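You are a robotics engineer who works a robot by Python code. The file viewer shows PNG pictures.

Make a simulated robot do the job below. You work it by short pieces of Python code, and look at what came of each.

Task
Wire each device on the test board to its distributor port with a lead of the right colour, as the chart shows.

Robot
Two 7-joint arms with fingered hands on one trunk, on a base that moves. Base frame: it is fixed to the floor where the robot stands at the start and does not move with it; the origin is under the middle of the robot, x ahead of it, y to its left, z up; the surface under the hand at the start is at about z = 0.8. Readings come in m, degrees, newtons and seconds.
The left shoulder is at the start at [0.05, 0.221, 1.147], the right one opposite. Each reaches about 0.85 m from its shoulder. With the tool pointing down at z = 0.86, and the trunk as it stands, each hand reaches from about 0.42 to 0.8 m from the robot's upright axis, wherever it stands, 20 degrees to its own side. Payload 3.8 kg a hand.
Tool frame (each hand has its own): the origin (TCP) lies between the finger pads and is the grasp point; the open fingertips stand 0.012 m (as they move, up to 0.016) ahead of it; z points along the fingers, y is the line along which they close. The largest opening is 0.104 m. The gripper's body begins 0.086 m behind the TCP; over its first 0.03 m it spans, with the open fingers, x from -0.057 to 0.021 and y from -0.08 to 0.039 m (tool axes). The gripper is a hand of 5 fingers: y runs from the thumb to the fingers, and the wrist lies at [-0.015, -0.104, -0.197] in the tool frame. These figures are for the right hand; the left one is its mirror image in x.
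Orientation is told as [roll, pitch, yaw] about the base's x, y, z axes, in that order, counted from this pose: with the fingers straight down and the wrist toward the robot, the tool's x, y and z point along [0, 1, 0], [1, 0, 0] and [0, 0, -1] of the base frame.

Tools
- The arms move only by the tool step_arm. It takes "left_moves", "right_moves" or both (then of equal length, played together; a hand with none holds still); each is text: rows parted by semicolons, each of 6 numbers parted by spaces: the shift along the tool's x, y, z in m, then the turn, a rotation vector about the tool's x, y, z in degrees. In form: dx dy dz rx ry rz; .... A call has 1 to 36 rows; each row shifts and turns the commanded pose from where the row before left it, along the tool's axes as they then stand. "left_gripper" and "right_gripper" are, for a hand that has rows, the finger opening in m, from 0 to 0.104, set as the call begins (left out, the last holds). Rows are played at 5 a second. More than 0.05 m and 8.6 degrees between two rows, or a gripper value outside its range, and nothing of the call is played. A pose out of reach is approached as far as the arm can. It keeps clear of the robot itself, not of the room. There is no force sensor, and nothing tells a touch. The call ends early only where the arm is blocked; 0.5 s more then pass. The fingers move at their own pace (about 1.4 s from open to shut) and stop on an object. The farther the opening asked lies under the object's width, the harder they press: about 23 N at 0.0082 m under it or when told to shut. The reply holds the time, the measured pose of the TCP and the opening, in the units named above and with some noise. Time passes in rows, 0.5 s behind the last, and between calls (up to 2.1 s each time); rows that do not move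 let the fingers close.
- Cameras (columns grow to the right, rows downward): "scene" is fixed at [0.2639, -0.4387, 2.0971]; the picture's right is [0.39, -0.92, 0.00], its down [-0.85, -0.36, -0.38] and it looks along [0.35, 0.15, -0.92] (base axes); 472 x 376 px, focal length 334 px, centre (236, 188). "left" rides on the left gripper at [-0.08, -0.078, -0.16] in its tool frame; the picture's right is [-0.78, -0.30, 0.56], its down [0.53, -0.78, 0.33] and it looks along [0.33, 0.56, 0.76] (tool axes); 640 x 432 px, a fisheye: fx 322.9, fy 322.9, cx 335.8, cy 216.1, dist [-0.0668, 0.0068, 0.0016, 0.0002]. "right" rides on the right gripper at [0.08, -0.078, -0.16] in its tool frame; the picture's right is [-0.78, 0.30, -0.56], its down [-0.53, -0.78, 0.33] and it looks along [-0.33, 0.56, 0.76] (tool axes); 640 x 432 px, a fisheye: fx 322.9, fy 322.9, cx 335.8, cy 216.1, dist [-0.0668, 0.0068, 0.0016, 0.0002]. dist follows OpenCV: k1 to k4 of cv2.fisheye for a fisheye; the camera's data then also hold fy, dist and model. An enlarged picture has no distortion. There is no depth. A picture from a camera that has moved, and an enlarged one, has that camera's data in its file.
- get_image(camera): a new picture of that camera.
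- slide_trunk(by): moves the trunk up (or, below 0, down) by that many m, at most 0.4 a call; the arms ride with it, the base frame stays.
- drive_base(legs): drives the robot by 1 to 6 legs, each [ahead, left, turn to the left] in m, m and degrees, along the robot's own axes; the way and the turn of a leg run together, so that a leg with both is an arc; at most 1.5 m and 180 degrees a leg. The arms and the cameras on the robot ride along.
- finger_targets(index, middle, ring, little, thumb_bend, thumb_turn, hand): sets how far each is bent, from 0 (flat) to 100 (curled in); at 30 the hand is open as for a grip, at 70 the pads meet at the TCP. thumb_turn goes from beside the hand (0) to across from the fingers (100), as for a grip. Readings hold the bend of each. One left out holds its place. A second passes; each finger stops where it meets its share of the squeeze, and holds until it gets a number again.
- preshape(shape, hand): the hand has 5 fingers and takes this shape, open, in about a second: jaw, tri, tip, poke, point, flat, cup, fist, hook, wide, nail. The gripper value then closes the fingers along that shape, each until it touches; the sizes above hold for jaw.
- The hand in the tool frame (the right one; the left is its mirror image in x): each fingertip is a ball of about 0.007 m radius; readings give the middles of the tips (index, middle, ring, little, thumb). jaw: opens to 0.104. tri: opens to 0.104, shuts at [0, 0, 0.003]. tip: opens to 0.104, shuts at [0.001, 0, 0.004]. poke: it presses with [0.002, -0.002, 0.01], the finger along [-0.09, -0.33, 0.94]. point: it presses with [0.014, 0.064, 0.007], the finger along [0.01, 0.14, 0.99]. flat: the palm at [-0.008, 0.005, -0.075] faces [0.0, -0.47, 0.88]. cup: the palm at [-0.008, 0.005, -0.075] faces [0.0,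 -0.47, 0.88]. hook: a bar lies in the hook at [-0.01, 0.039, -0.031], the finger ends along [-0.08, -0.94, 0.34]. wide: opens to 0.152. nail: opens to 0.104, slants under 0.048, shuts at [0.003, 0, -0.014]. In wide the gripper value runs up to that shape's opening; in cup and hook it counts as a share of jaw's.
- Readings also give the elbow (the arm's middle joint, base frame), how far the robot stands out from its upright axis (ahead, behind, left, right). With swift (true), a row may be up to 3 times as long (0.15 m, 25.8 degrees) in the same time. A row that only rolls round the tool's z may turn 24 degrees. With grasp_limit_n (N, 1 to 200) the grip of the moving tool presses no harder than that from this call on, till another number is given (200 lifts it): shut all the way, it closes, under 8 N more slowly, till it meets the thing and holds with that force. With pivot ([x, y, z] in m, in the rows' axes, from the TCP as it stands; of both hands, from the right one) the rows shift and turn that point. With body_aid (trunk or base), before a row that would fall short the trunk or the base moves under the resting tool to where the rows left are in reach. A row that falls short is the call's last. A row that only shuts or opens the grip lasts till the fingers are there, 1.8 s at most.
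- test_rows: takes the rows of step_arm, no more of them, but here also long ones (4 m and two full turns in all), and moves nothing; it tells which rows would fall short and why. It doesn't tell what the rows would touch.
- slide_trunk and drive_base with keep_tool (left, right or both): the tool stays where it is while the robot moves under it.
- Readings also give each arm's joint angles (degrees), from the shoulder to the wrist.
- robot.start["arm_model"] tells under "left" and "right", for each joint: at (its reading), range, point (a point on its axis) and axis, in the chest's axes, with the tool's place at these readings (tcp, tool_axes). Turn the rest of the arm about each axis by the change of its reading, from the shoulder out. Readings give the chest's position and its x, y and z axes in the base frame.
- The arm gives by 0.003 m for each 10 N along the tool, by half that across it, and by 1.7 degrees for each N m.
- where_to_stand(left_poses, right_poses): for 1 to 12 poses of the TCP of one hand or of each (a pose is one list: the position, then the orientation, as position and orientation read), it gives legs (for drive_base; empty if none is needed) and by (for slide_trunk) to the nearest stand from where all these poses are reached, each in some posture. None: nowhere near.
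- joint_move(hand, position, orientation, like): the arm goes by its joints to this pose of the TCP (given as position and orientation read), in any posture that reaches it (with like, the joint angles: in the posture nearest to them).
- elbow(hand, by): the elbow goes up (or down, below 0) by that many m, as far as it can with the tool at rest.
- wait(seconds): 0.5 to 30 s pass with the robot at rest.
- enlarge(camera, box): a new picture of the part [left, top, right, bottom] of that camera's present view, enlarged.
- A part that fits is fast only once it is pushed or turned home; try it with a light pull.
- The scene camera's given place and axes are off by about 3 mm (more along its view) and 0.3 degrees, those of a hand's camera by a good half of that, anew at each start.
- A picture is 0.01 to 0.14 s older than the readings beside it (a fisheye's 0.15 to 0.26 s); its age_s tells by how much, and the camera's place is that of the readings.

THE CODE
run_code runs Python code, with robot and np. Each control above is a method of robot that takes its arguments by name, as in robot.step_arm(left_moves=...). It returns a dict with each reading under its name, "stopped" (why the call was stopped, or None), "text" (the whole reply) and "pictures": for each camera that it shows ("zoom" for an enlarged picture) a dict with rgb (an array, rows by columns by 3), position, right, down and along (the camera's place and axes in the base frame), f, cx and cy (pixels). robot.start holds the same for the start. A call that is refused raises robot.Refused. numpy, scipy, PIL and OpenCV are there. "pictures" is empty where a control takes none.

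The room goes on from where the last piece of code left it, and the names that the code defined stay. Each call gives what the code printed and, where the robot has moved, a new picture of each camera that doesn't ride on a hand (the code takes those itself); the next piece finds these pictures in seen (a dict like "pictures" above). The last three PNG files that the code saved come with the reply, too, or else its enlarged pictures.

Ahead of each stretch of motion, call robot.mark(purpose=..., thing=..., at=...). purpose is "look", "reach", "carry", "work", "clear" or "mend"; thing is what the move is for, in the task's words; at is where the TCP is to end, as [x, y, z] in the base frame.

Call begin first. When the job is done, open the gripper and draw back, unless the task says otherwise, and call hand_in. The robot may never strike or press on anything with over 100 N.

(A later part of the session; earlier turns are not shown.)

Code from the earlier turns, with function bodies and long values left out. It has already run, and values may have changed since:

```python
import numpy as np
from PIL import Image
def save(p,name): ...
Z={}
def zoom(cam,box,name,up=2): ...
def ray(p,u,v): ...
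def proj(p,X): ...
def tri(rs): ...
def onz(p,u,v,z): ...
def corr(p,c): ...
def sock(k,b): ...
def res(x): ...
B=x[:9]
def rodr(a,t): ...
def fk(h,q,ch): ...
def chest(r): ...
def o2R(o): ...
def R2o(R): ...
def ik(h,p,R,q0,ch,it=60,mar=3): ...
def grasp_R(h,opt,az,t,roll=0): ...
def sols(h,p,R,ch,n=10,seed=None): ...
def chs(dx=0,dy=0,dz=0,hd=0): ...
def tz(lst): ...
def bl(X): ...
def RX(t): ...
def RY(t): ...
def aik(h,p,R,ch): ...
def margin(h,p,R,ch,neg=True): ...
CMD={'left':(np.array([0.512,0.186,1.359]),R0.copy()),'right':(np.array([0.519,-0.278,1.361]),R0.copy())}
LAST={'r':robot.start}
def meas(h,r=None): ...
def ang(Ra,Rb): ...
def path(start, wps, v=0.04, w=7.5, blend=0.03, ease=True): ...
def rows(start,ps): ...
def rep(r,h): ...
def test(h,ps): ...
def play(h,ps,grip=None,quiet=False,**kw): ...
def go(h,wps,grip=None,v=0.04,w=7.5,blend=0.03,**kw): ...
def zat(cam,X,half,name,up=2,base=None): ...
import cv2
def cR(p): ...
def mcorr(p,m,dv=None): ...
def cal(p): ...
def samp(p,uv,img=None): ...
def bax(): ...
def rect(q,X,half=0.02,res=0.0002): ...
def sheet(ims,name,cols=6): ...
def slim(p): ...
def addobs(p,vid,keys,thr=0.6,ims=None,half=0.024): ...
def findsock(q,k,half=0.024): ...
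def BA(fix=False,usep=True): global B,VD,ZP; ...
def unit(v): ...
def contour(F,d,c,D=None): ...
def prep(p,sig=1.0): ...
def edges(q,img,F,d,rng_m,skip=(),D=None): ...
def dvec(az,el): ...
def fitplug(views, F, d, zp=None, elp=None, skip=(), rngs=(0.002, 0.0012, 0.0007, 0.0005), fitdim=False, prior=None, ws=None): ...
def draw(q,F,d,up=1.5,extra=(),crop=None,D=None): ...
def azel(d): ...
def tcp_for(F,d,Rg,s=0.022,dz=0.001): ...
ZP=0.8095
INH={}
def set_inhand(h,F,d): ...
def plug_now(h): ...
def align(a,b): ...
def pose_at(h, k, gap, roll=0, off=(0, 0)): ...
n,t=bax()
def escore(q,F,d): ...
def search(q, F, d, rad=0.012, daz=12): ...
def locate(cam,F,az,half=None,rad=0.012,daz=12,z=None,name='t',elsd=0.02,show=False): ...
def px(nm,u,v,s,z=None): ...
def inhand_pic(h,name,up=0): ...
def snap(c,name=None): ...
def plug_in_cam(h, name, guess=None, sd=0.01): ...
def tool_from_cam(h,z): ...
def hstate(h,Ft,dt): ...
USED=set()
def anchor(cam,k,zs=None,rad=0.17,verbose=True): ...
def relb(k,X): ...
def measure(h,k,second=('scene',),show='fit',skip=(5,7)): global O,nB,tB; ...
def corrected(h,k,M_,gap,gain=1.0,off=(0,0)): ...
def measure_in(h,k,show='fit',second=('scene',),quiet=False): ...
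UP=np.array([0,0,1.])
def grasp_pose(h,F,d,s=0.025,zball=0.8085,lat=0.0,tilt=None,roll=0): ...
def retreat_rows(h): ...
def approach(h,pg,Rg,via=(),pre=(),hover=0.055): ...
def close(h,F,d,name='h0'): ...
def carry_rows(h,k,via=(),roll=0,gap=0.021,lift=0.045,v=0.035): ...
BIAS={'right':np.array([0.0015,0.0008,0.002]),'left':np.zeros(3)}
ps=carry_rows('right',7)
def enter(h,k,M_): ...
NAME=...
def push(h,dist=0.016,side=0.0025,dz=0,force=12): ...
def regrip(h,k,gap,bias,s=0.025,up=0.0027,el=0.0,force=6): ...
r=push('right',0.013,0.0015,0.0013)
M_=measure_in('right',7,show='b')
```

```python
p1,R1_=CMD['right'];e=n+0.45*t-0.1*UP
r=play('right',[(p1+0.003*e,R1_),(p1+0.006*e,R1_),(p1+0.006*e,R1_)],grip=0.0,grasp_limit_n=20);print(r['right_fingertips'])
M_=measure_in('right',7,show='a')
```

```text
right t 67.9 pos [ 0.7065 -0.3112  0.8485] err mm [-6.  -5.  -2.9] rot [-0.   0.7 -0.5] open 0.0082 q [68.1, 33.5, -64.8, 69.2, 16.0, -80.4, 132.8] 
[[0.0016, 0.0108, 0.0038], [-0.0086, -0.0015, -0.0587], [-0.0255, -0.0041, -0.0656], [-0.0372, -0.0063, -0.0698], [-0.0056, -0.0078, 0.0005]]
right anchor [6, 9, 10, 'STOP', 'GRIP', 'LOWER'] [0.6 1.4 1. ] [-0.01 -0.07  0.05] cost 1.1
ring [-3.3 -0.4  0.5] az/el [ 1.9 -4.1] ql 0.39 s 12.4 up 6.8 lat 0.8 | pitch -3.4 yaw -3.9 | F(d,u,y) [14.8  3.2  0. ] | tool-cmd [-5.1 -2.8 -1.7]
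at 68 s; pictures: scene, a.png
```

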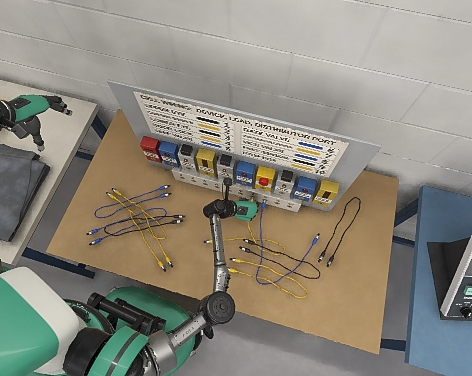

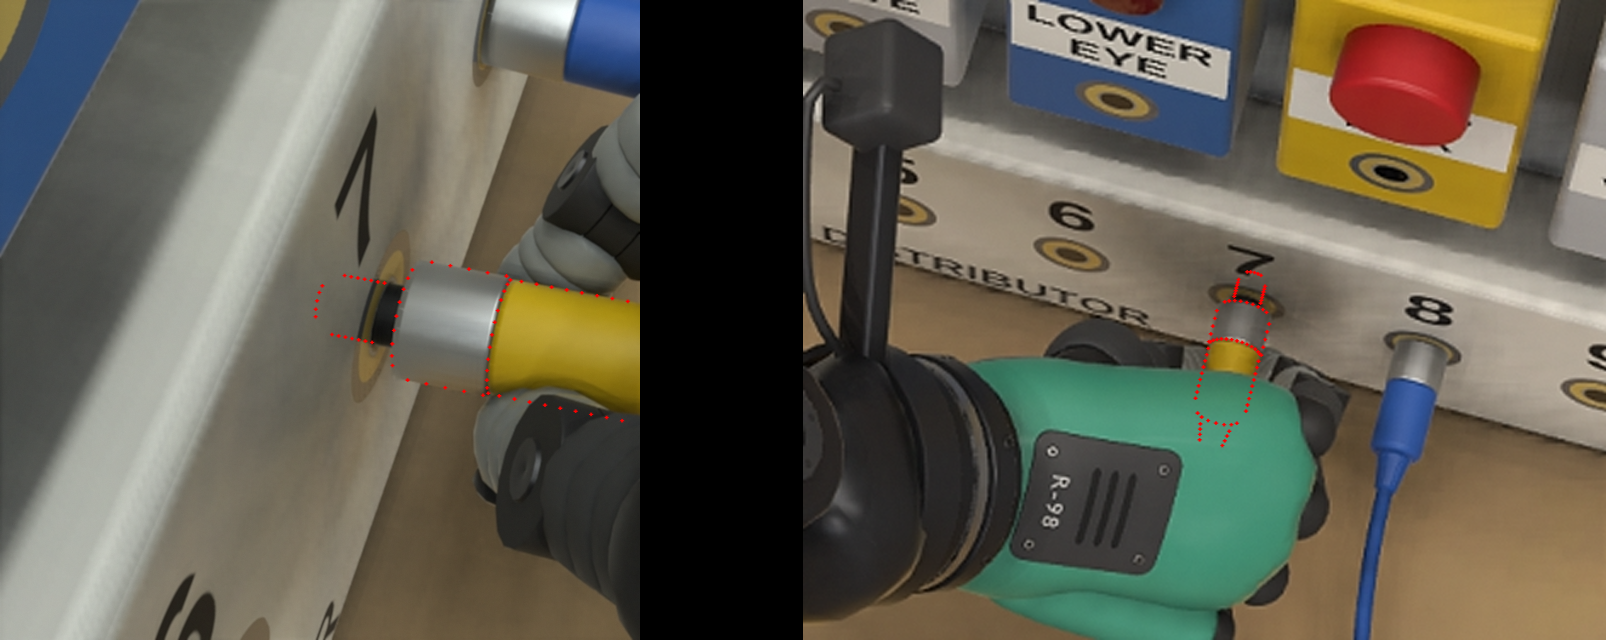

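```python
robot.mark(purpose='mend',thing='yellow plug in port 7',at=(sock(7,B)-0.027*n).tolist())
r=regrip('right',7,0.0033,np.array([0.0018,0.0008,0.0009]),s=0.026,up=0.0022);M_=measure_in('right',7,show='a')
```

```text
right t 70.1 pos [ 0.6942 -0.3143  0.8536] err mm [ 0.9 -1.   1.6] rot [ 0.1 -0.   0. ] open 0.0114 q [67.4, 37.6, -65.7, 75.5, 17.0, -81.6, 134.5] 
right anchor [6, 9, 'STOP', 'GRIP', 'LOWER'] [2.  1.3 1.6] [ 0.08 -0.07 -0.01] cost 2.3
ring [-2.9 -0.1  0.2] az/el [ 1.3 -0.7] ql 0.53 s 25.6 up 2.2 lat -0.8 | pitch -0.6 yaw -2.9 | F(d,u,y) [27.6 -0.9 -2.2] | tool-cmd [2.6 0.3 1.4]
at 70 s; pictures: scene, a.png
```

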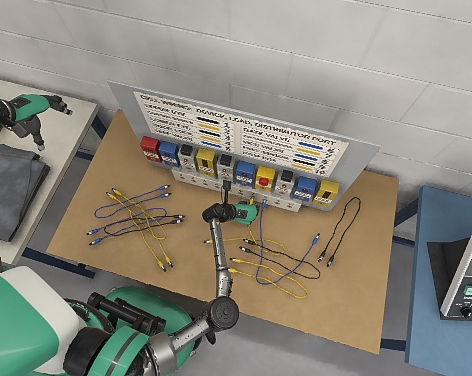

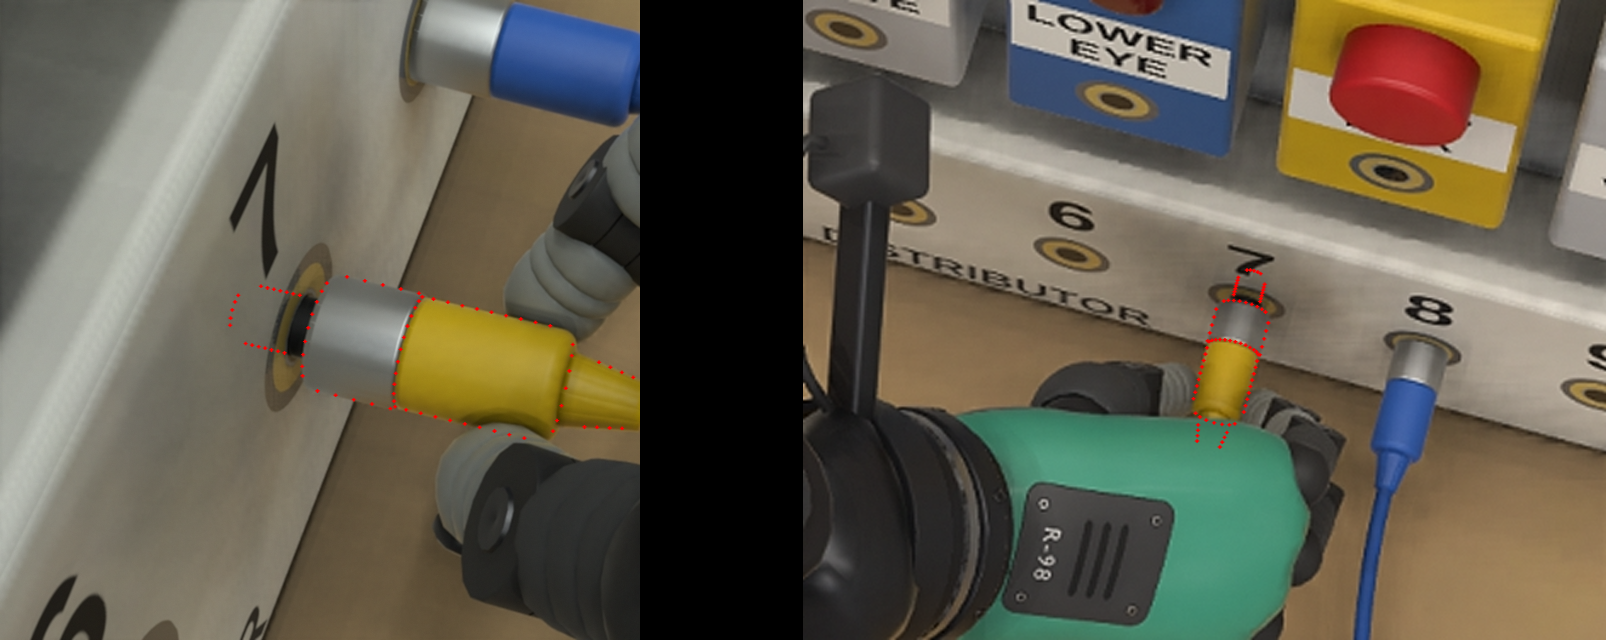

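```python
robot.mark(purpose='work',thing='yellow plug into port 7',at=(sock(7,B)-0.024*n).tolist())
r=push('right',0.012,0.0038,0.0,20);print(r['right_fingertips']);M_=measure_in('right',7,show='b')
```

```text
right t 71.1 pos [ 0.7006 -0.3114  0.8521] err mm [-4.1 -3.3  0.1] rot [-0.   0.3 -0.4] open 0.0097 q [68.2, 35.3, -65.7, 72.0, 16.7, -81.2, 133.8] 
[[0.0014, 0.012, 0.0043], [-0.0079, -0.0031, -0.0581], [-0.0244, -0.0058, -0.0642], [-0.0372, -0.0062, -0.0703], [-0.002, -0.0112, 0.0021]]
right anchor [6, 9, 10, 'STOP', 'GRIP', 'LOWER'] [-1.  -0.5  0.9] [ 0.07 -0.05  0.09] cost 1.4
ring [-2.  -0.4  0.2] az/el [ 2.  -2.3] ql 0.40 s 22.7 up 3.8 lat 0.5 | pitch -2.0 yaw -4.0 | F(d,u,y) [24.8  0.1 -1.1] | tool-cmd [-5.6 -2.7  0.4]
at 71 s; pictures: scene, b.png
```

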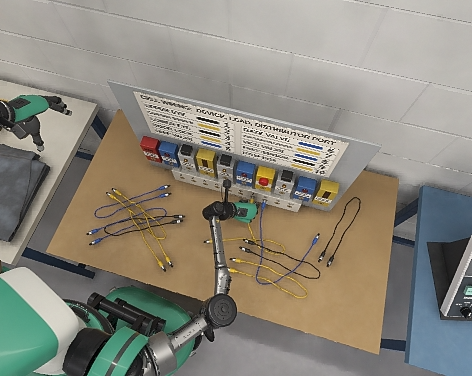

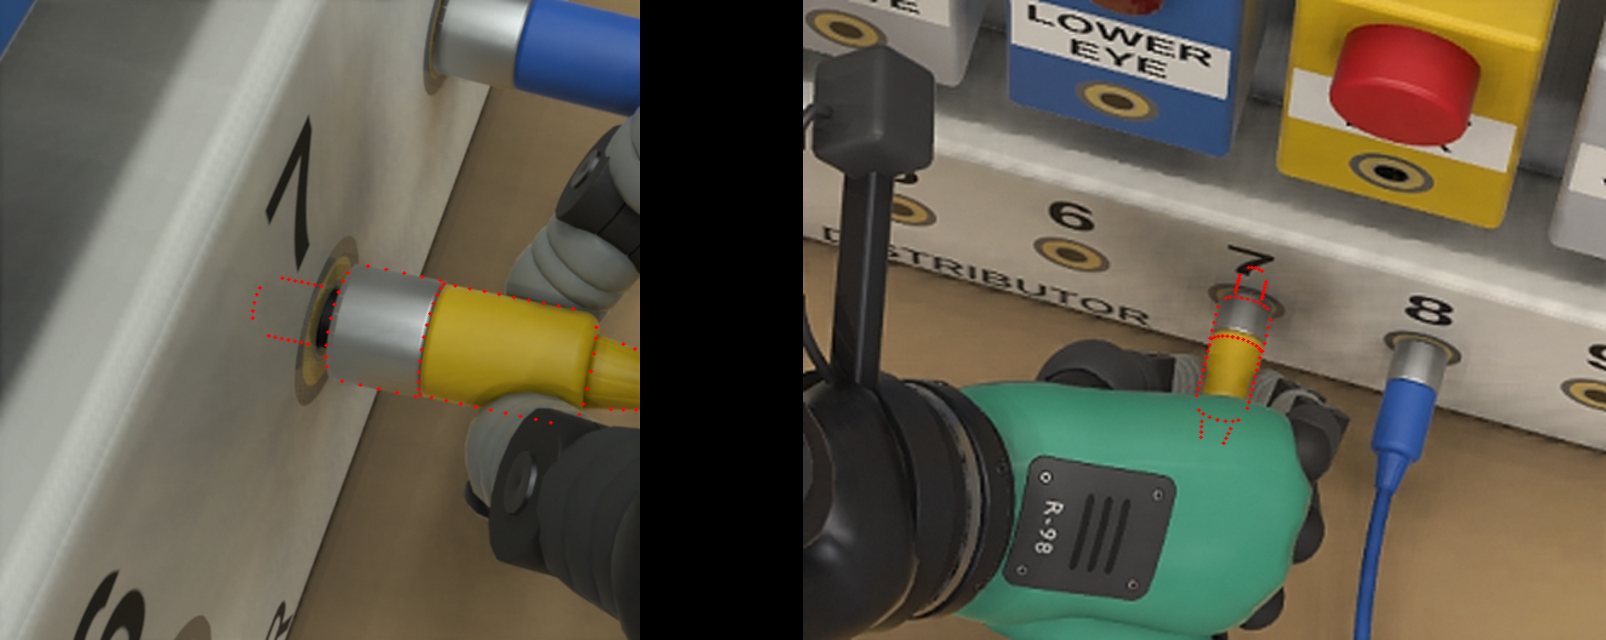

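```python
p1,R1_=CMD['right'];e=n+0.4*t
r=play('right',[(p1+0.003*e,R1_),(p1+0.003*e,R1_)]);print(r['right_fingertips'])
M_=measure_in('right',7,show='a')
```

```text
right t 71.6 pos [ 0.6999 -0.312   0.8517] err mm [-7.6 -5.5 -0.3] rot [-0.1  0.3 -0.5] open 0.0094 q [68.3, 35.0, -65.7, 71.5, 16.6, -81.1, 133.7] 
[[0.0014, 0.012, 0.0043], [-0.0089, -0.0021, -0.0585], [-0.0246, -0.0052, -0.0655], [-0.0372, -0.0062, -0.0703], [-0.0032, -0.0096, 0.002]]
right anchor [6, 9, 'STOP', 'GRIP', 'LOWER'] [1.7 0.7 0.5] [ 0.1  -0.05  0.06] cost 1.8
ring [ 0.1 -0.2  0.2] az/el [ 2.6 -1.5] ql 0.44 s 21.8 up 3.4 lat 0.8 | pitch -1.1 yaw -4.6 | F(d,u,y) [23.9  0.1 -1. ] | tool-cmd [-5.7 -3.5  0.6]
at 72 s; pictures: scene, a.png
```

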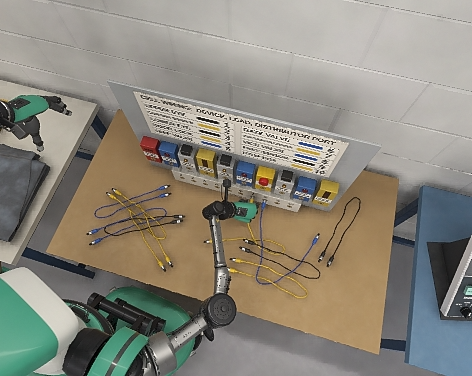

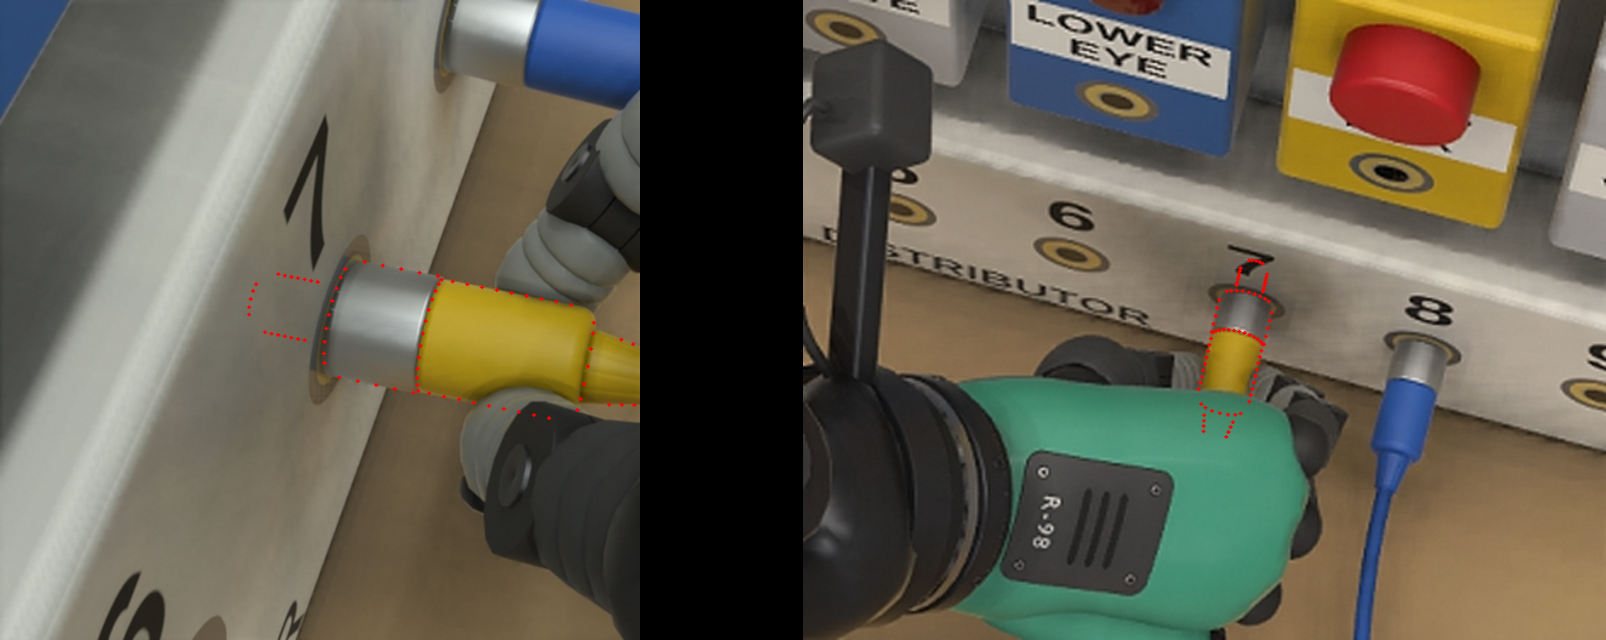

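```python
FREE={'right':np.array([1.8,0.4,1.5]),'left':np.zeros(3)}
def pull(h,k,M_):
    n,t=bax();p1,R1_=CMD[h];df=(relb(k,M_[2][0])-relb(k,p1)-FREE[h])*1e-3;pr=p1+df[0]*n+df[1]*t+0.7*df[2]*UP
    robot.mark(purpose='work',thing='light pull on the plug in '+('port %d'%k if k in range(1,11) else NAME[k]),at=(pr-0.0045*n).tolist())
    play(h,[(pr,R1_),(pr-0.0045*n,R1_),(pr-0.0045*n,R1_)],grasp_limit_n=6)
    M2=measure_in(h,k,show='a',quiet=True);ok=relb(k,M2[0])[0]>-0.9;print('HOLDS' if ok else 'CAME OUT')
    if ok:USED.add(k)
    return M2
def ortho(cam='scene',name='top',x=(0.22,1.0),y=(-0.85,0.35),res=0.001,z=None):
    # the table seen from above, put together from enlarged pictures
    base=snap(cam)[0];gx=np.arange(x[1],x[0],-res);gy=np.arange(y[1],y[0],-res);Y,X=np.meshgrid(gy,gx);W=np.stack([X,Y,np.full_like(X,z or 0.806)],-1)
    out=np.zeros(W.shape[:2]+(3,),np.float32);nx=max(1,int(round((x[1]-x[0])/0.4)));ny=max(1,int(round((y[1]-y[0])/0.4)))
    for ii in np.array_split(np.arange(len(gx)),nx):
        for jj in np.array_split(np.arange(len(gy)),ny):
            w=W[ii[0]:ii[-1]+1,jj[0]:jj[-1]+1];uv=proj(cal(base),w[[0,0,-1,-1],[0,-1,0,-1]]);lo=np.maximum(uv.min(0)-1,0);hi=np.minimum(uv.max(0)+1,base['rgb'].shape[1::-1])
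            zz=robot.enlarge(camera=cam,box=[int(lo[0]),int(lo[1]),int(hi[0]),int(hi[1])])['pictures']['zoom'];zz['cam']=cam
            out[ii[0]:ii[-1]+1,jj[0]:jj[-1]+1]=samp(zz,proj(cal(zz),w.reshape(-1,3)).reshape(w.shape[:2]+(2,)))
    im=np.clip(out,0,255).astype(np.uint8).copy()
    for a in np.arange(np.ceil(x[0]*10)/10,x[1],0.1):v=int((x[1]-a)/res);cv2.line(im,(0,v),(12,v),(255,0,0));cv2.putText(im,'%.1f'%a,(14,v+4),0,0.45,(255,0,0))
    for a in np.arange(np.ceil(y[0]*10)/10,y[1],0.1):u=int((y[1]-a)/res);cv2.line(im,(u,im.shape[0]-12),(u,im.shape[0]),(255,0,0));cv2.putText(im,'%.1f'%a,(u-12,im.shape[0]-15),0,0.45,(255,0,0))
    Image.fromarray(im).save(name+'.png');global ORT;ORT=(x[1],y[1],res)
def oxy(u,v):return np.array([ORT[0]-v*ORT[2],ORT[1]-u*ORT[2],ZP])
M_=pull('right',7,M_)
ortho()
```

```text
right t 72.7 pos [ 0.6975 -0.3126  0.8521] err mm [ 1.4 -0.7  0.8] rot [ 0.1 -0.   0.1] open 0.0094 q [67.4, 36.9, -65.2, 74.5, 16.6, -81.3, 134.0] 
ring [0.5 0.1 0.3] az/el [ 0.6 -0.3] ql 0.49 s 25.0 up 2.6 lat 0.3 | pitch -0.2 yaw -2.0 | F(d,u,y) [27.  -0.4 -0.6] | tool-cmd [3.6 0.9 1.6]
HOLDS
at 73 s; pictures: scene, a.png, top.png
```

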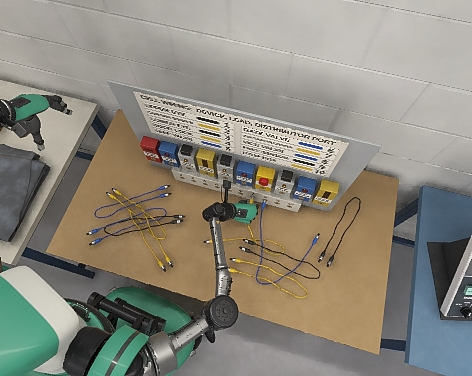

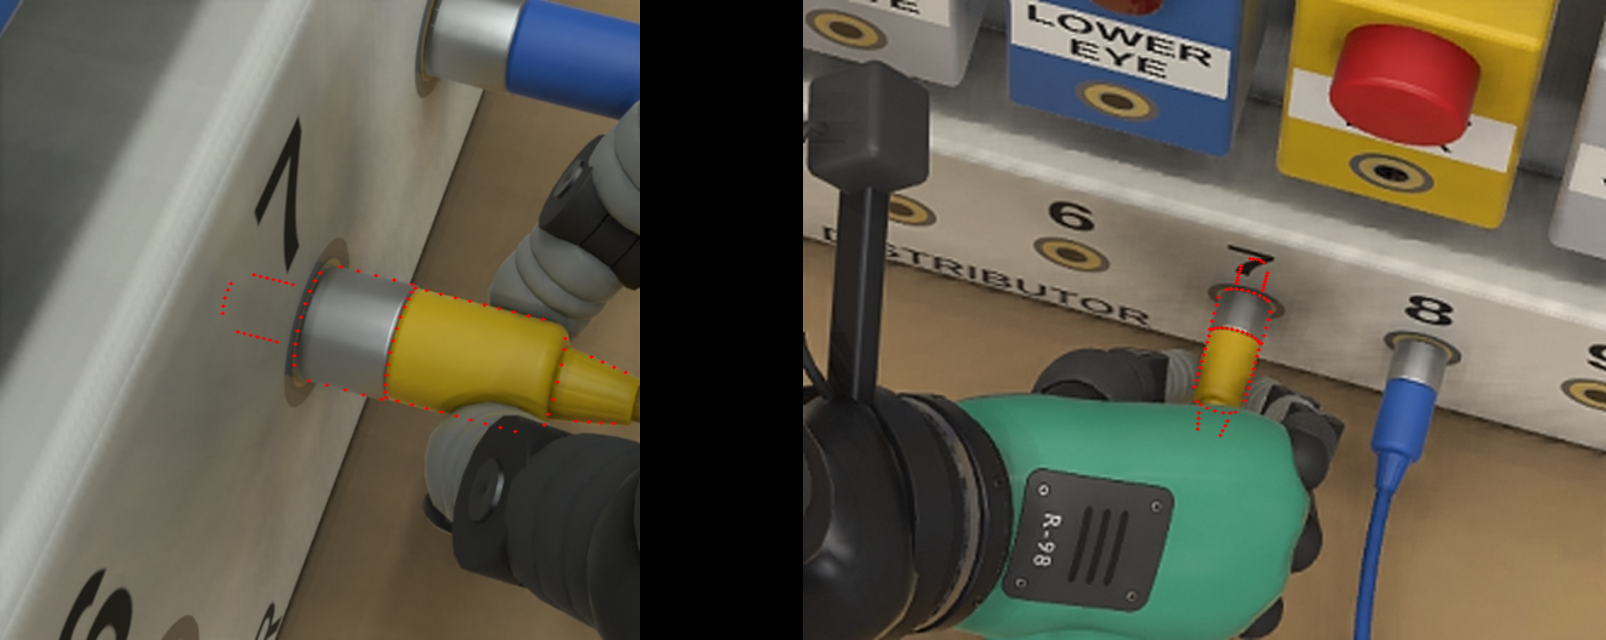

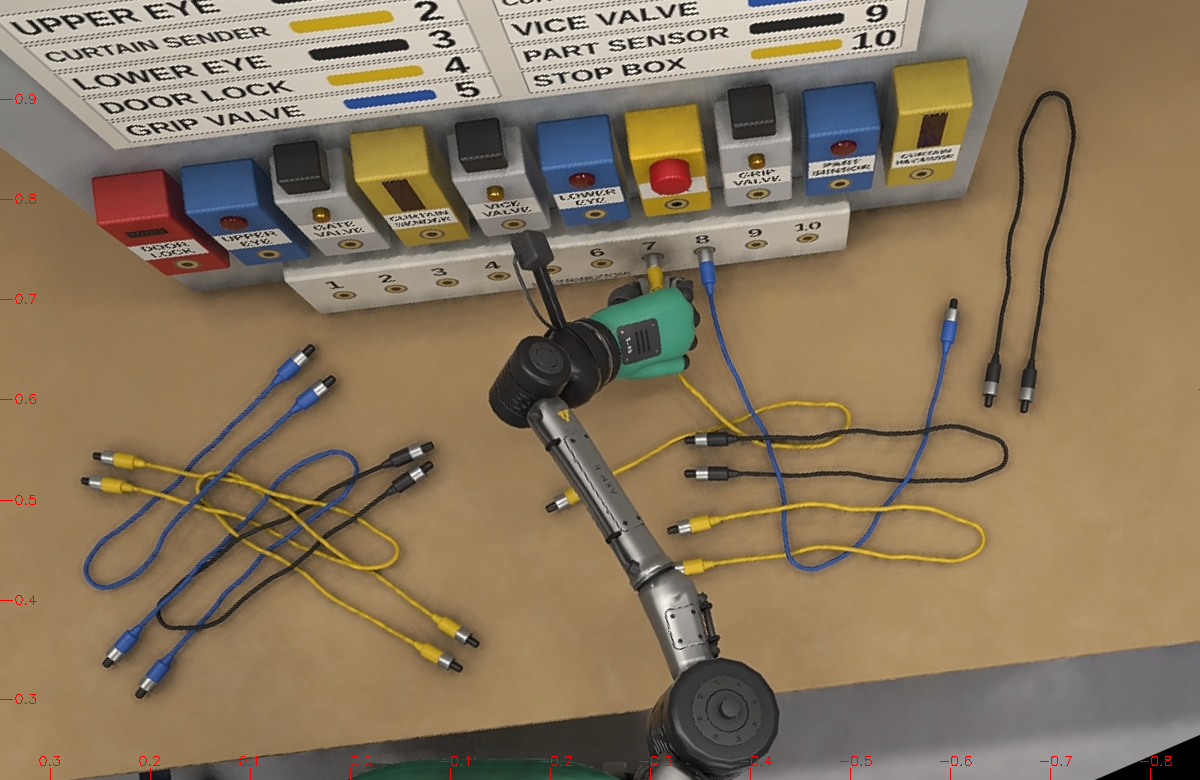

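```python
def leave_and_reach(h,k,F,d,thing,via=(),s=0.025,lat=-0.0008,grip=0.025,check=True,hover=0.055,**kw):
    pg,Rg=grasp_pose(h,F,d,s=s,lat=lat,**kw);n,t=bax()
    if k is None: pre,wps=[],[]
    else:
        pre,wp=retreat_rows(h);pre=[(p+0.002*n,R) for p,R in pre];wps=[wp]
    ps=approach(h,pg,Rg,wps+list(via),pre,hover);tx=test(h,ps)['text'];print(len(ps),tx.split('\n')[0] if tx.startswith('every') else tx)
    if not tx.startswith('every'):return None
    if k is not None:
        robot.mark(purpose='clear',thing='plug in '+('port %d'%k if k in range(1,11) else NAME[k]),at=wp[0].tolist());play(h,ps[:2],grip=grip,quiet=True);ps=ps[2:];grip=None
    robot.mark(purpose='reach',thing=thing,at=pg.tolist())
    r=play(h,ps+[ps[-1]],grip=grip);q=inhand_pic(h,'g0');F1,d1=search(q,F,d,0.007,6);F1,d1,ql=fitplug([q],F1,d1,zp=(F[2],0.001),elp=(np.arcsin(d[2]),0.02))
    p,R=tool_from_cam(h,Z['g0']);print('open:',hstate(h,R.T@(F1-p),R.T@d1),'ql %.2f'%ql);sheet([draw(q,F1,d1,1)],'g');return F1,d1
oa=locate('scene',oxy(678,568),82);ob=locate('left',oxy(678,568),82);sheet([oa[3],ob[3]],'fit',2)
```

```text
scene F [ 0.4302 -0.3218  0.8095] [98.2 -1.7] ql 0.63
Traceback (most recent call last):
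  File "code61", line 14, in <module>
    oa=locate('scene',oxy(678,568),82);ob=locate('left',oxy(678,568),82);sheet([oa[3],ob[3]],'fit',2)
                                          ~~~~~~^^^^^^^^^^^^^^^^^^^^^^^^
  File "code26", line 18, in locate
    q=cal(zat(cam,C,half,name,0,base));F,d=search(q,F,d,rad,daz);F,d,ql=fitplug([q],F,d,zp=(F[2],0.0003),elp=(0,elsd),rngs=(0.0015,0.001,0.0006,0.0006))
          ~~~^^^^^^^^^^^^^^^^^^^^^^^^
  File "code14", line 10, in zat
    r=robot.enlarge(camera=cam,box=[int(round(b)) for b in box]);z=r['pictures']['zoom'];Z[name]=z;z['cam']=cam
Refused: 648 is not a number from 0 to 640
at 73 s; pictures: 543_zoom.png
```

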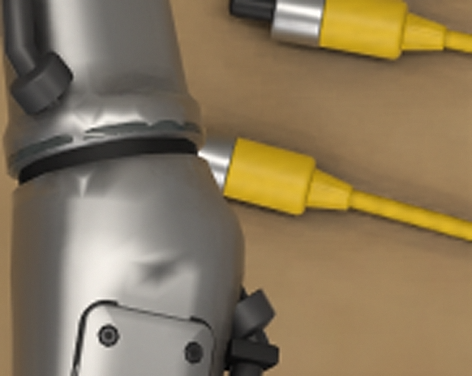

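```python
sheet([oa[3]],'fit');F=oa[0];d=dvec(np.arctan2(oa[1][1],oa[1][0]),0)
G_=leave_and_reach('right',7,F,d,'yellow lead')
```

```text
21 every row is in reach
right t 78.7 pos [ 0.4317 -0.3498  0.813 ] err mm [-1.6 -1.1  1.6] rot [-0.1 -0.   0. ] open 0.0237 q [52.7, 92.2, -76.4, 101.9, 145.5, -28.9, -32.2] 
open: s 21.9 up 1.2 lat 1.5 | pitch -0.6 yaw 0.3 | F(d,u,y) [23.9 -1.9  1.6] ql 0.86
at 79 s; pictures: scene, fit.png, g.png
```

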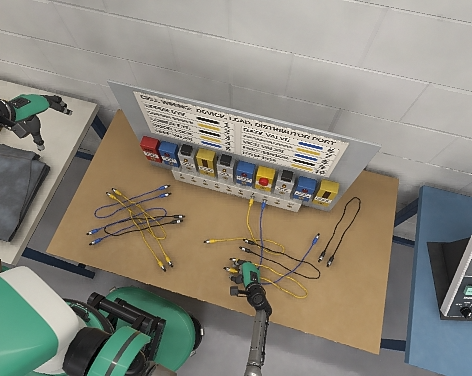

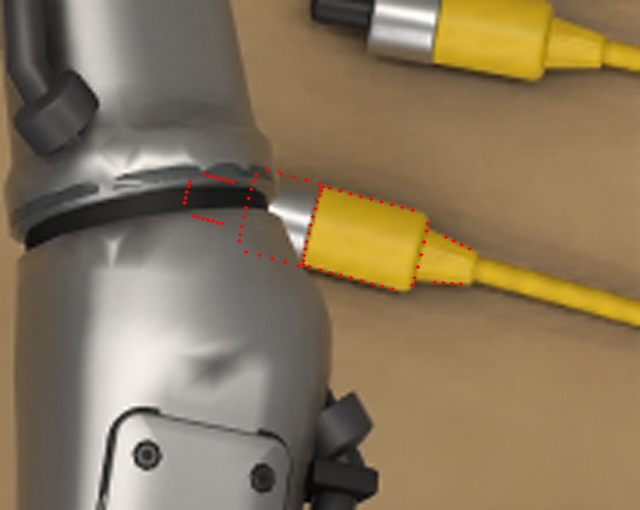

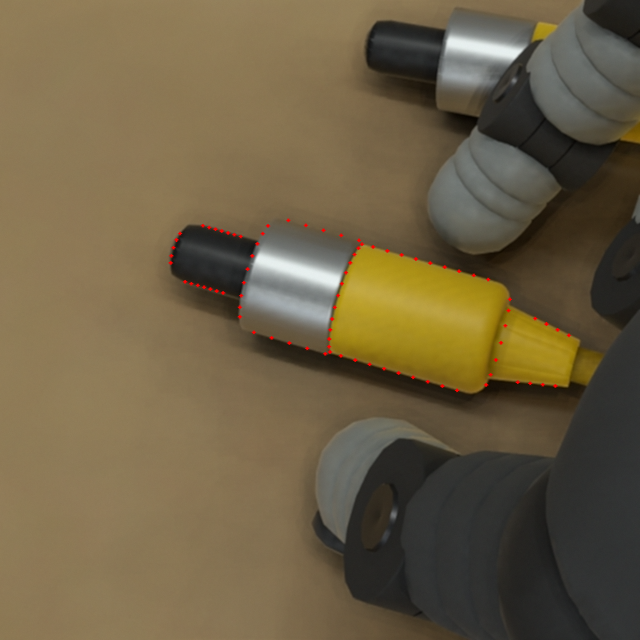

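```python
def take(h,k,G_,thing,via=(),roll=0,second=('scene',),**kw):
    o=close(h,*G_);sheet([o[3]],'g')
    ps=carry_rows(h,k,via,roll,**kw);tx=test(h,ps)['text'];print(len(ps),tx.split('\n')[0] if tx.startswith('every') else tx)
    if not tx.startswith('every') or LAST['r'][h+'_opening']<0.004:return None
    robot.mark(purpose='carry',thing=thing+' to '+('port %d'%k if k in range(1,11) else NAME[k]),at=ps[-1][0].tolist())
    r=play(h,ps)
    if r[h+'_opening']<0.004:print('LOST');return None
    return measure(h,k,second)
M_=take('right',10,G_,'yellow lead',roll=10,lift=0.06)
```

```text
right t 80.0 pos [ 0.4317 -0.3499  0.8127] err mm [-1.6 -1.2  1.3] rot [-0.1 -0.   0. ] open 0.0121 q [52.7, 92.2, -76.4, 101.8, 145.5, -28.9, -32.3] 
s 21.7 up 1.2 lat -1.3 | pitch -0.5 yaw -1.6 | F(d,u,y) [23.7 -1.9 -1.9] ql 0.57 [0.0011, 0.0116, 0.0045] [0.0002, -0.0126, 0.0025]
20 every row is in reach
right t 84.5 pos [ 0.6982 -0.4627  0.8511] err mm [-0.3  1.5 -0.6] rot [0.1 0.3 0.2] open 0.0001 q [67.6, 49.1, -60.4, 62.8, 35.1, -61.5, 118.9] 
LOST
at 85 s; pictures: scene, g.png
```

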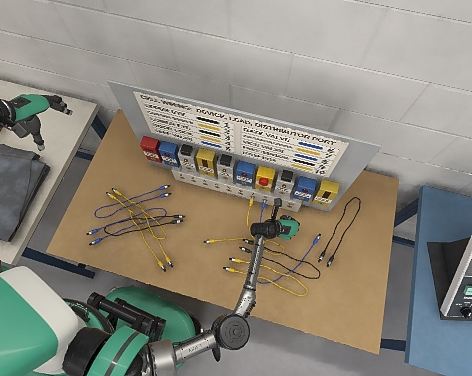

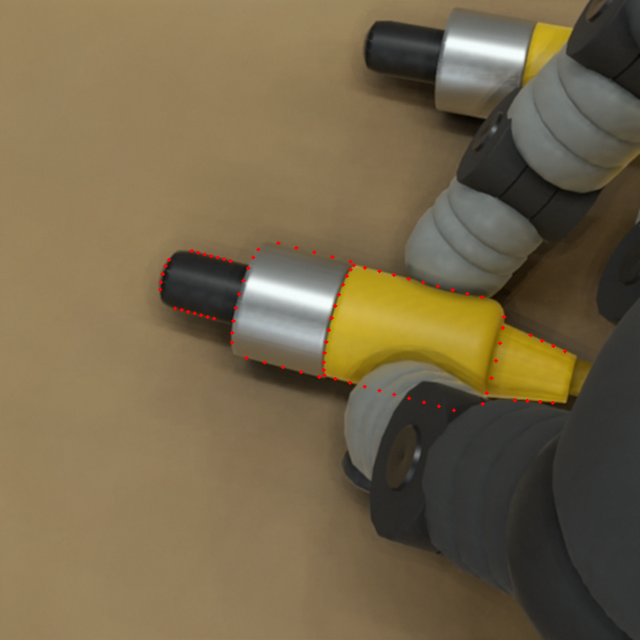

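```python
ortho(x=(0.3,0.8),y=(-0.75,-0.15),res=0.0006);snap('right','r');print(LAST['r']['right_fingertips'],LAST['r']['right_bend'])
for p,R in ps[:0]:print(p)
```

```text
[[0.0013, 0.0032, 0.0048], [-0.0071, -0.0042, -0.0559], [-0.0256, -0.0058, -0.0636], [-0.037, -0.0072, -0.0686], [-0.0006, -0.0065, 0.0036]] [68.0, 99.0, 100.0, 100.0, 70.0, 100.0]
at 86 s; pictures: top.png, r.png
```

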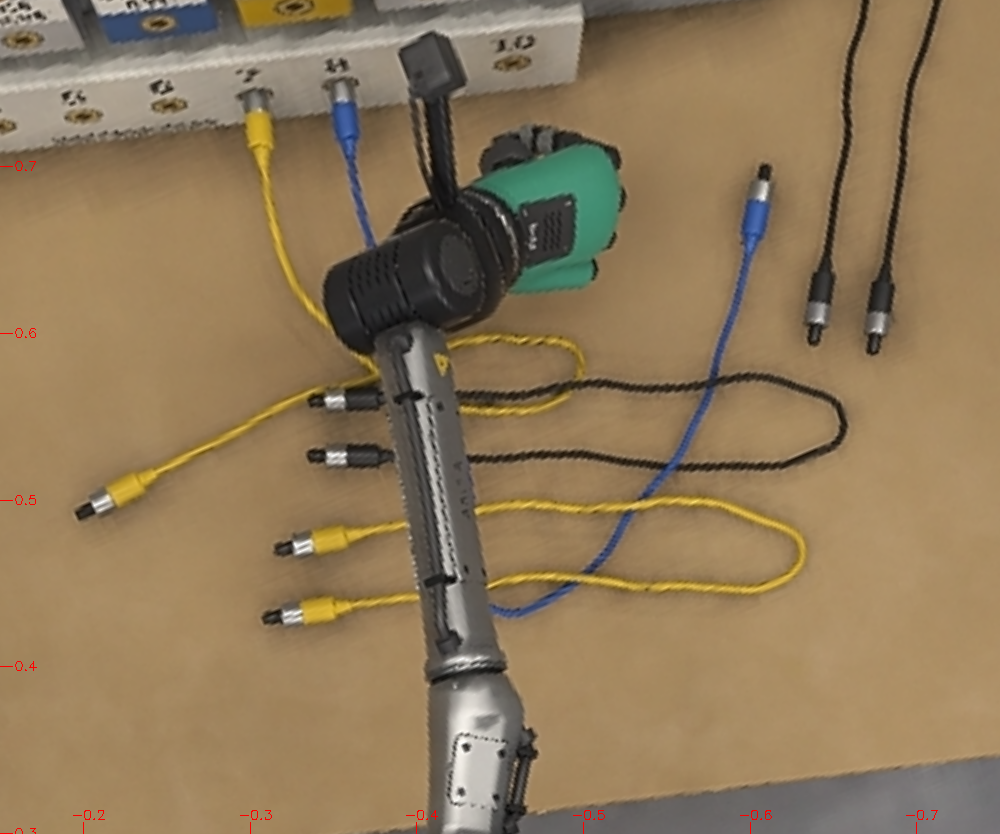

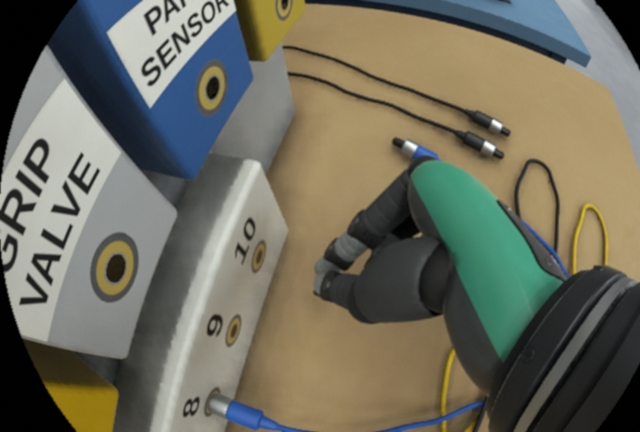

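```python
oa=locate('scene',oxy(283,616),98);F=oa[0];d=dvec(np.arctan2(oa[1][1],oa[1][0]),0)
p0,Ra=CMD['right']
robot.mark(purpose='mend',thing='yellow lead',at=F.tolist())
G_=leave_and_reach('right',None,F,d,'yellow lead',via=[(p0-0.05*n+0.03*UP,Ra)],s=0.027,lat=0.0005)
def close(h,F,d,name='h0',force=6):
    p0,Ra=CMD[h]
    r=play(h,[(p0,Ra),(p0+0.0007*UP,Ra),(p0+0.0012*UP,Ra)],grip=0.0,grasp_limit_n=force);p,R=meas(h);INH[h]=(R.T@(F-p),R.T@d);print(r[h+'_fingertips'][0],r[h+'_fingertips'][4])
    r=play(h,[(p0+a*UP,Ra) for a in(0.004,0.010,0.018)])
    o=plug_in_cam(h,name);INH[h]=o[:2];print(hstate(h,*o[:2]),'ql %.2f'%o[2],r[h+'_fingertips'][0],r[h+'_fingertips'][4]);return o
def carry_rows(h,k,via=(),roll=0,gap=0.021,lift=0.03,v=0.035):
    n,t=bax();pe,Re=pose_at(h,k,gap,roll);pe=pe-BIAS[h];p0,Ra=CMD[h]
    ps=path(CMD[h],[(p0+lift*UP,Ra)]+list(via)+[(pe-0.035*n+0.004*UP,Re),(pe,Re)],v=v,w=7,blend=0.025)
    return ps+[ps[-1]]*2
o=close('right',*G_);sheet([o[3]],'a')
```

```text
scene F [ 0.4304 -0.3197  0.8095] [98.8 -0.9] ql 0.77
19 every row is in reach
right t 90.4 pos [ 0.4352 -0.3494  0.8132] err mm [-0.1 -1.1  1.8] rot [0.1 0.3 0.1] open 0.0227 q [49.9, 91.2, -73.3, 100.5, 145.4, -30.2, -32.4] 
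open: s 23.9 up 0.8 lat 0.1 | pitch -0.9 yaw 0.5 | F(d,u,y) [26.  -2.4  0.3] ql 0.86
right t 91.5 pos [ 0.4347 -0.3496  0.8133] err mm [-0.6 -1.3  0.7] rot [-0.   0.3  0.1] open 0.0084 q [49.9, 91.4, -73.3, 100.8, 145.1, -30.0, -32.1] 
[0.0015, 0.0097, 0.0047] [0.0009, -0.0149, 0.0024]
right t 92.7 pos [ 0.4335 -0.3492  0.8307] err mm [-1.8 -0.9  1.3] rot [-0.   0.3 -0. ] open 0.0086 q [50.6, 93.3, -71.8, 102.7, 143.2, -31.1, -28.8] 
s 24.9 up 1.3 lat -2.4 | pitch 1.1 yaw -0.9 | F(d,u,y) [26.8 -1.1 -2.8] ql 0.63 [0.001, 0.0111, 0.0042] [0.0009, -0.0149, 0.0024]
at 93 s; pictures: scene, g.png, a.png
```

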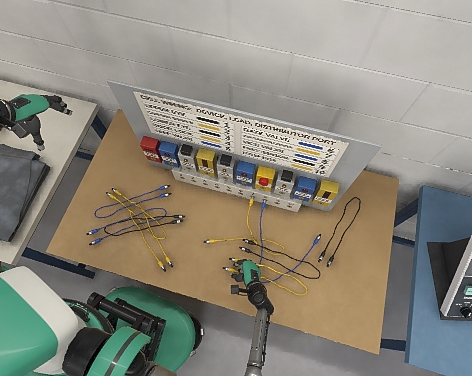

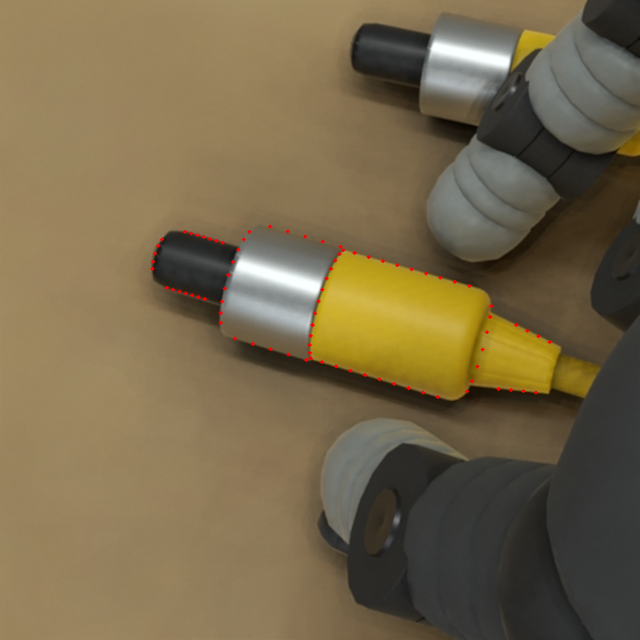

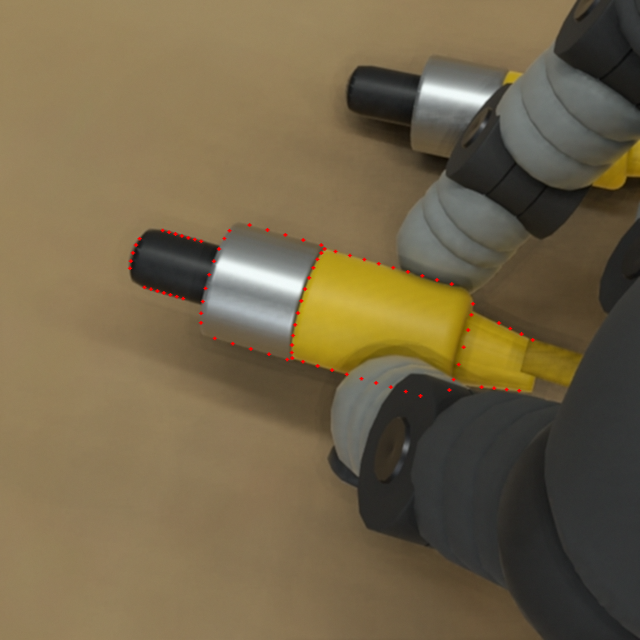

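```python
def carry(h,k,thing,via=(),roll=0,second=('scene',),**kw):
    ps=carry_rows(h,k,via,roll,**kw);tx=test(h,ps)['text'];print(len(ps),tx.split('\n')[0] if tx.startswith('every') else tx)
    if not tx.startswith('every') or LAST['r'][h+'_opening']<0.004:return None
    robot.mark(purpose='carry',thing=thing+' to '+('port %d'%k if k in range(1,11) else NAME[k]),at=ps[-1][0].tolist())
    r=play(h,ps)
    if r[h+'_opening']<0.004:print('LOST');return None
    return measure(h,k,second)
M_=carry('right',10,'yellow lead',roll=10,lift=0.04,v=0.03)
```

```text
19 every row is in reach
right t 96.9 pos [ 0.6951 -0.4652  0.8529] err mm [-0.5  0.5  1.5] rot [-0.   0.1  0.1] open 0.0077 q [67.7, 49.7, -59.4, 63.4, 35.9, -62.7, 116.4] 
right anchor [10, 9, 'PART', 'GRIP'] [1.8 0.7 1.5] [ 0.02 -0.02  0.06] cost 1.1
mono ring [-20.3  -1.2   3. ] tip [-9.1 -1.9  4.2] az/el [-3.8  6. ] ql 0.54
scene anchor [10, 'GRIP', 'PART'] [0. 0. 0.] [0.01 0.   0.  ] cost 0.2
both ring [-20.9  -0.5   4.9] tip [-9.7 -1.4  6.3] az/el [-4.7  6.9] ql 0.39
s 24.7 up 2.5 lat -4.4 | pitch 8.7 yaw 2.6 | F(d,u,y) [26.2  3.4 -3.3]
at 97 s; pictures: scene, fit.png
```

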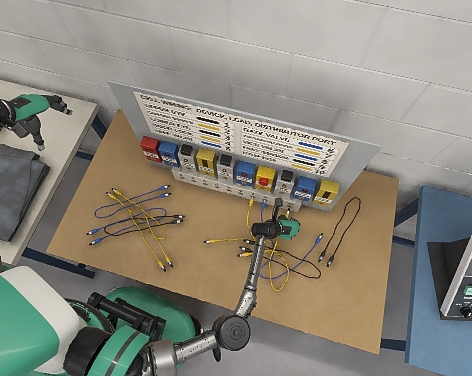

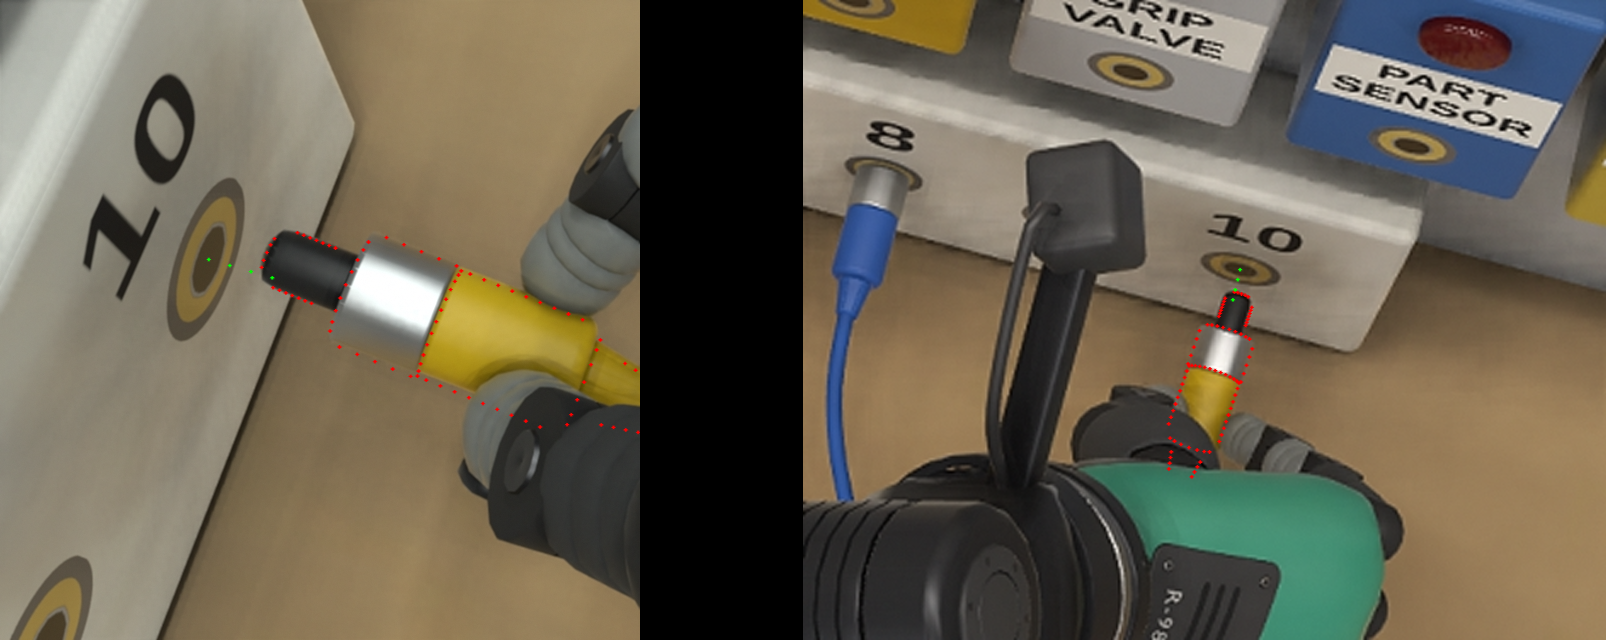

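```python
M_=measure('right',10,('left',),show='a')
zc=Z['m_right'];q=cal(Z['m_scene']);c0=cal(zc)['position'];Rc=cR(zc)
im=cv2.resize(q['rgb'],None,fx=2,fy=2,interpolation=cv2.INTER_CUBIC)
BOX=np.array([[a,b,c] for a in(-.013,.013) for b in(-.013,.013) for c in(-.025,0.001)])
for u,v in proj(q,c0+BOX@Rc.T)*2:cv2.circle(im,(int(u),int(v)),3,(255,0,0),-1)
u,v=proj(q,c0)*2;cv2.circle(im,(int(u),int(v)),3,(0,255,0),-1);Image.fromarray(im).save('b.png')
print(np.array([bl(x) for x in c0+BOX@Rc.T]))
```

```text
right anchor [10, 9, 'PART', 'GRIP'] [1.8 0.7 1.5] [ 0.02 -0.03  0.06] cost 1.1
mono ring [-20.4  -1.2   3.1] tip [-9.1 -1.9  4.3] az/el [-3.7  6. ] ql 0.52
left anchor [9, 10, 'GRIP'] [-0.8 -0.5 -0.4] [-0.11 -0.13 -0.04] cost 0.4
both ring [-19.4  -1.8   0.4] tip [-8.3 -2.4  2.1] az/el [-3.3  8.7] ql 0.52
s 25.7 up -2.5 lat -1.7 | pitch 10.3 yaw 1.0 | F(d,u,y) [27.8 -0.8 -1.3]
[[-0.0594 -0.1804  1.0681]
 [-0.0558 -0.191   1.0446]
 [-0.0659 -0.1578  1.0569]
 [-0.0623 -0.1684  1.0334]
 [-0.0844 -0.1877  1.0676]
 [-0.0808 -0.1983  1.0441]
 [-0.0908 -0.1651  1.0564]
 [-0.0872 -0.1758  1.0329]]
at 97 s; pictures: a.png, b.png
```

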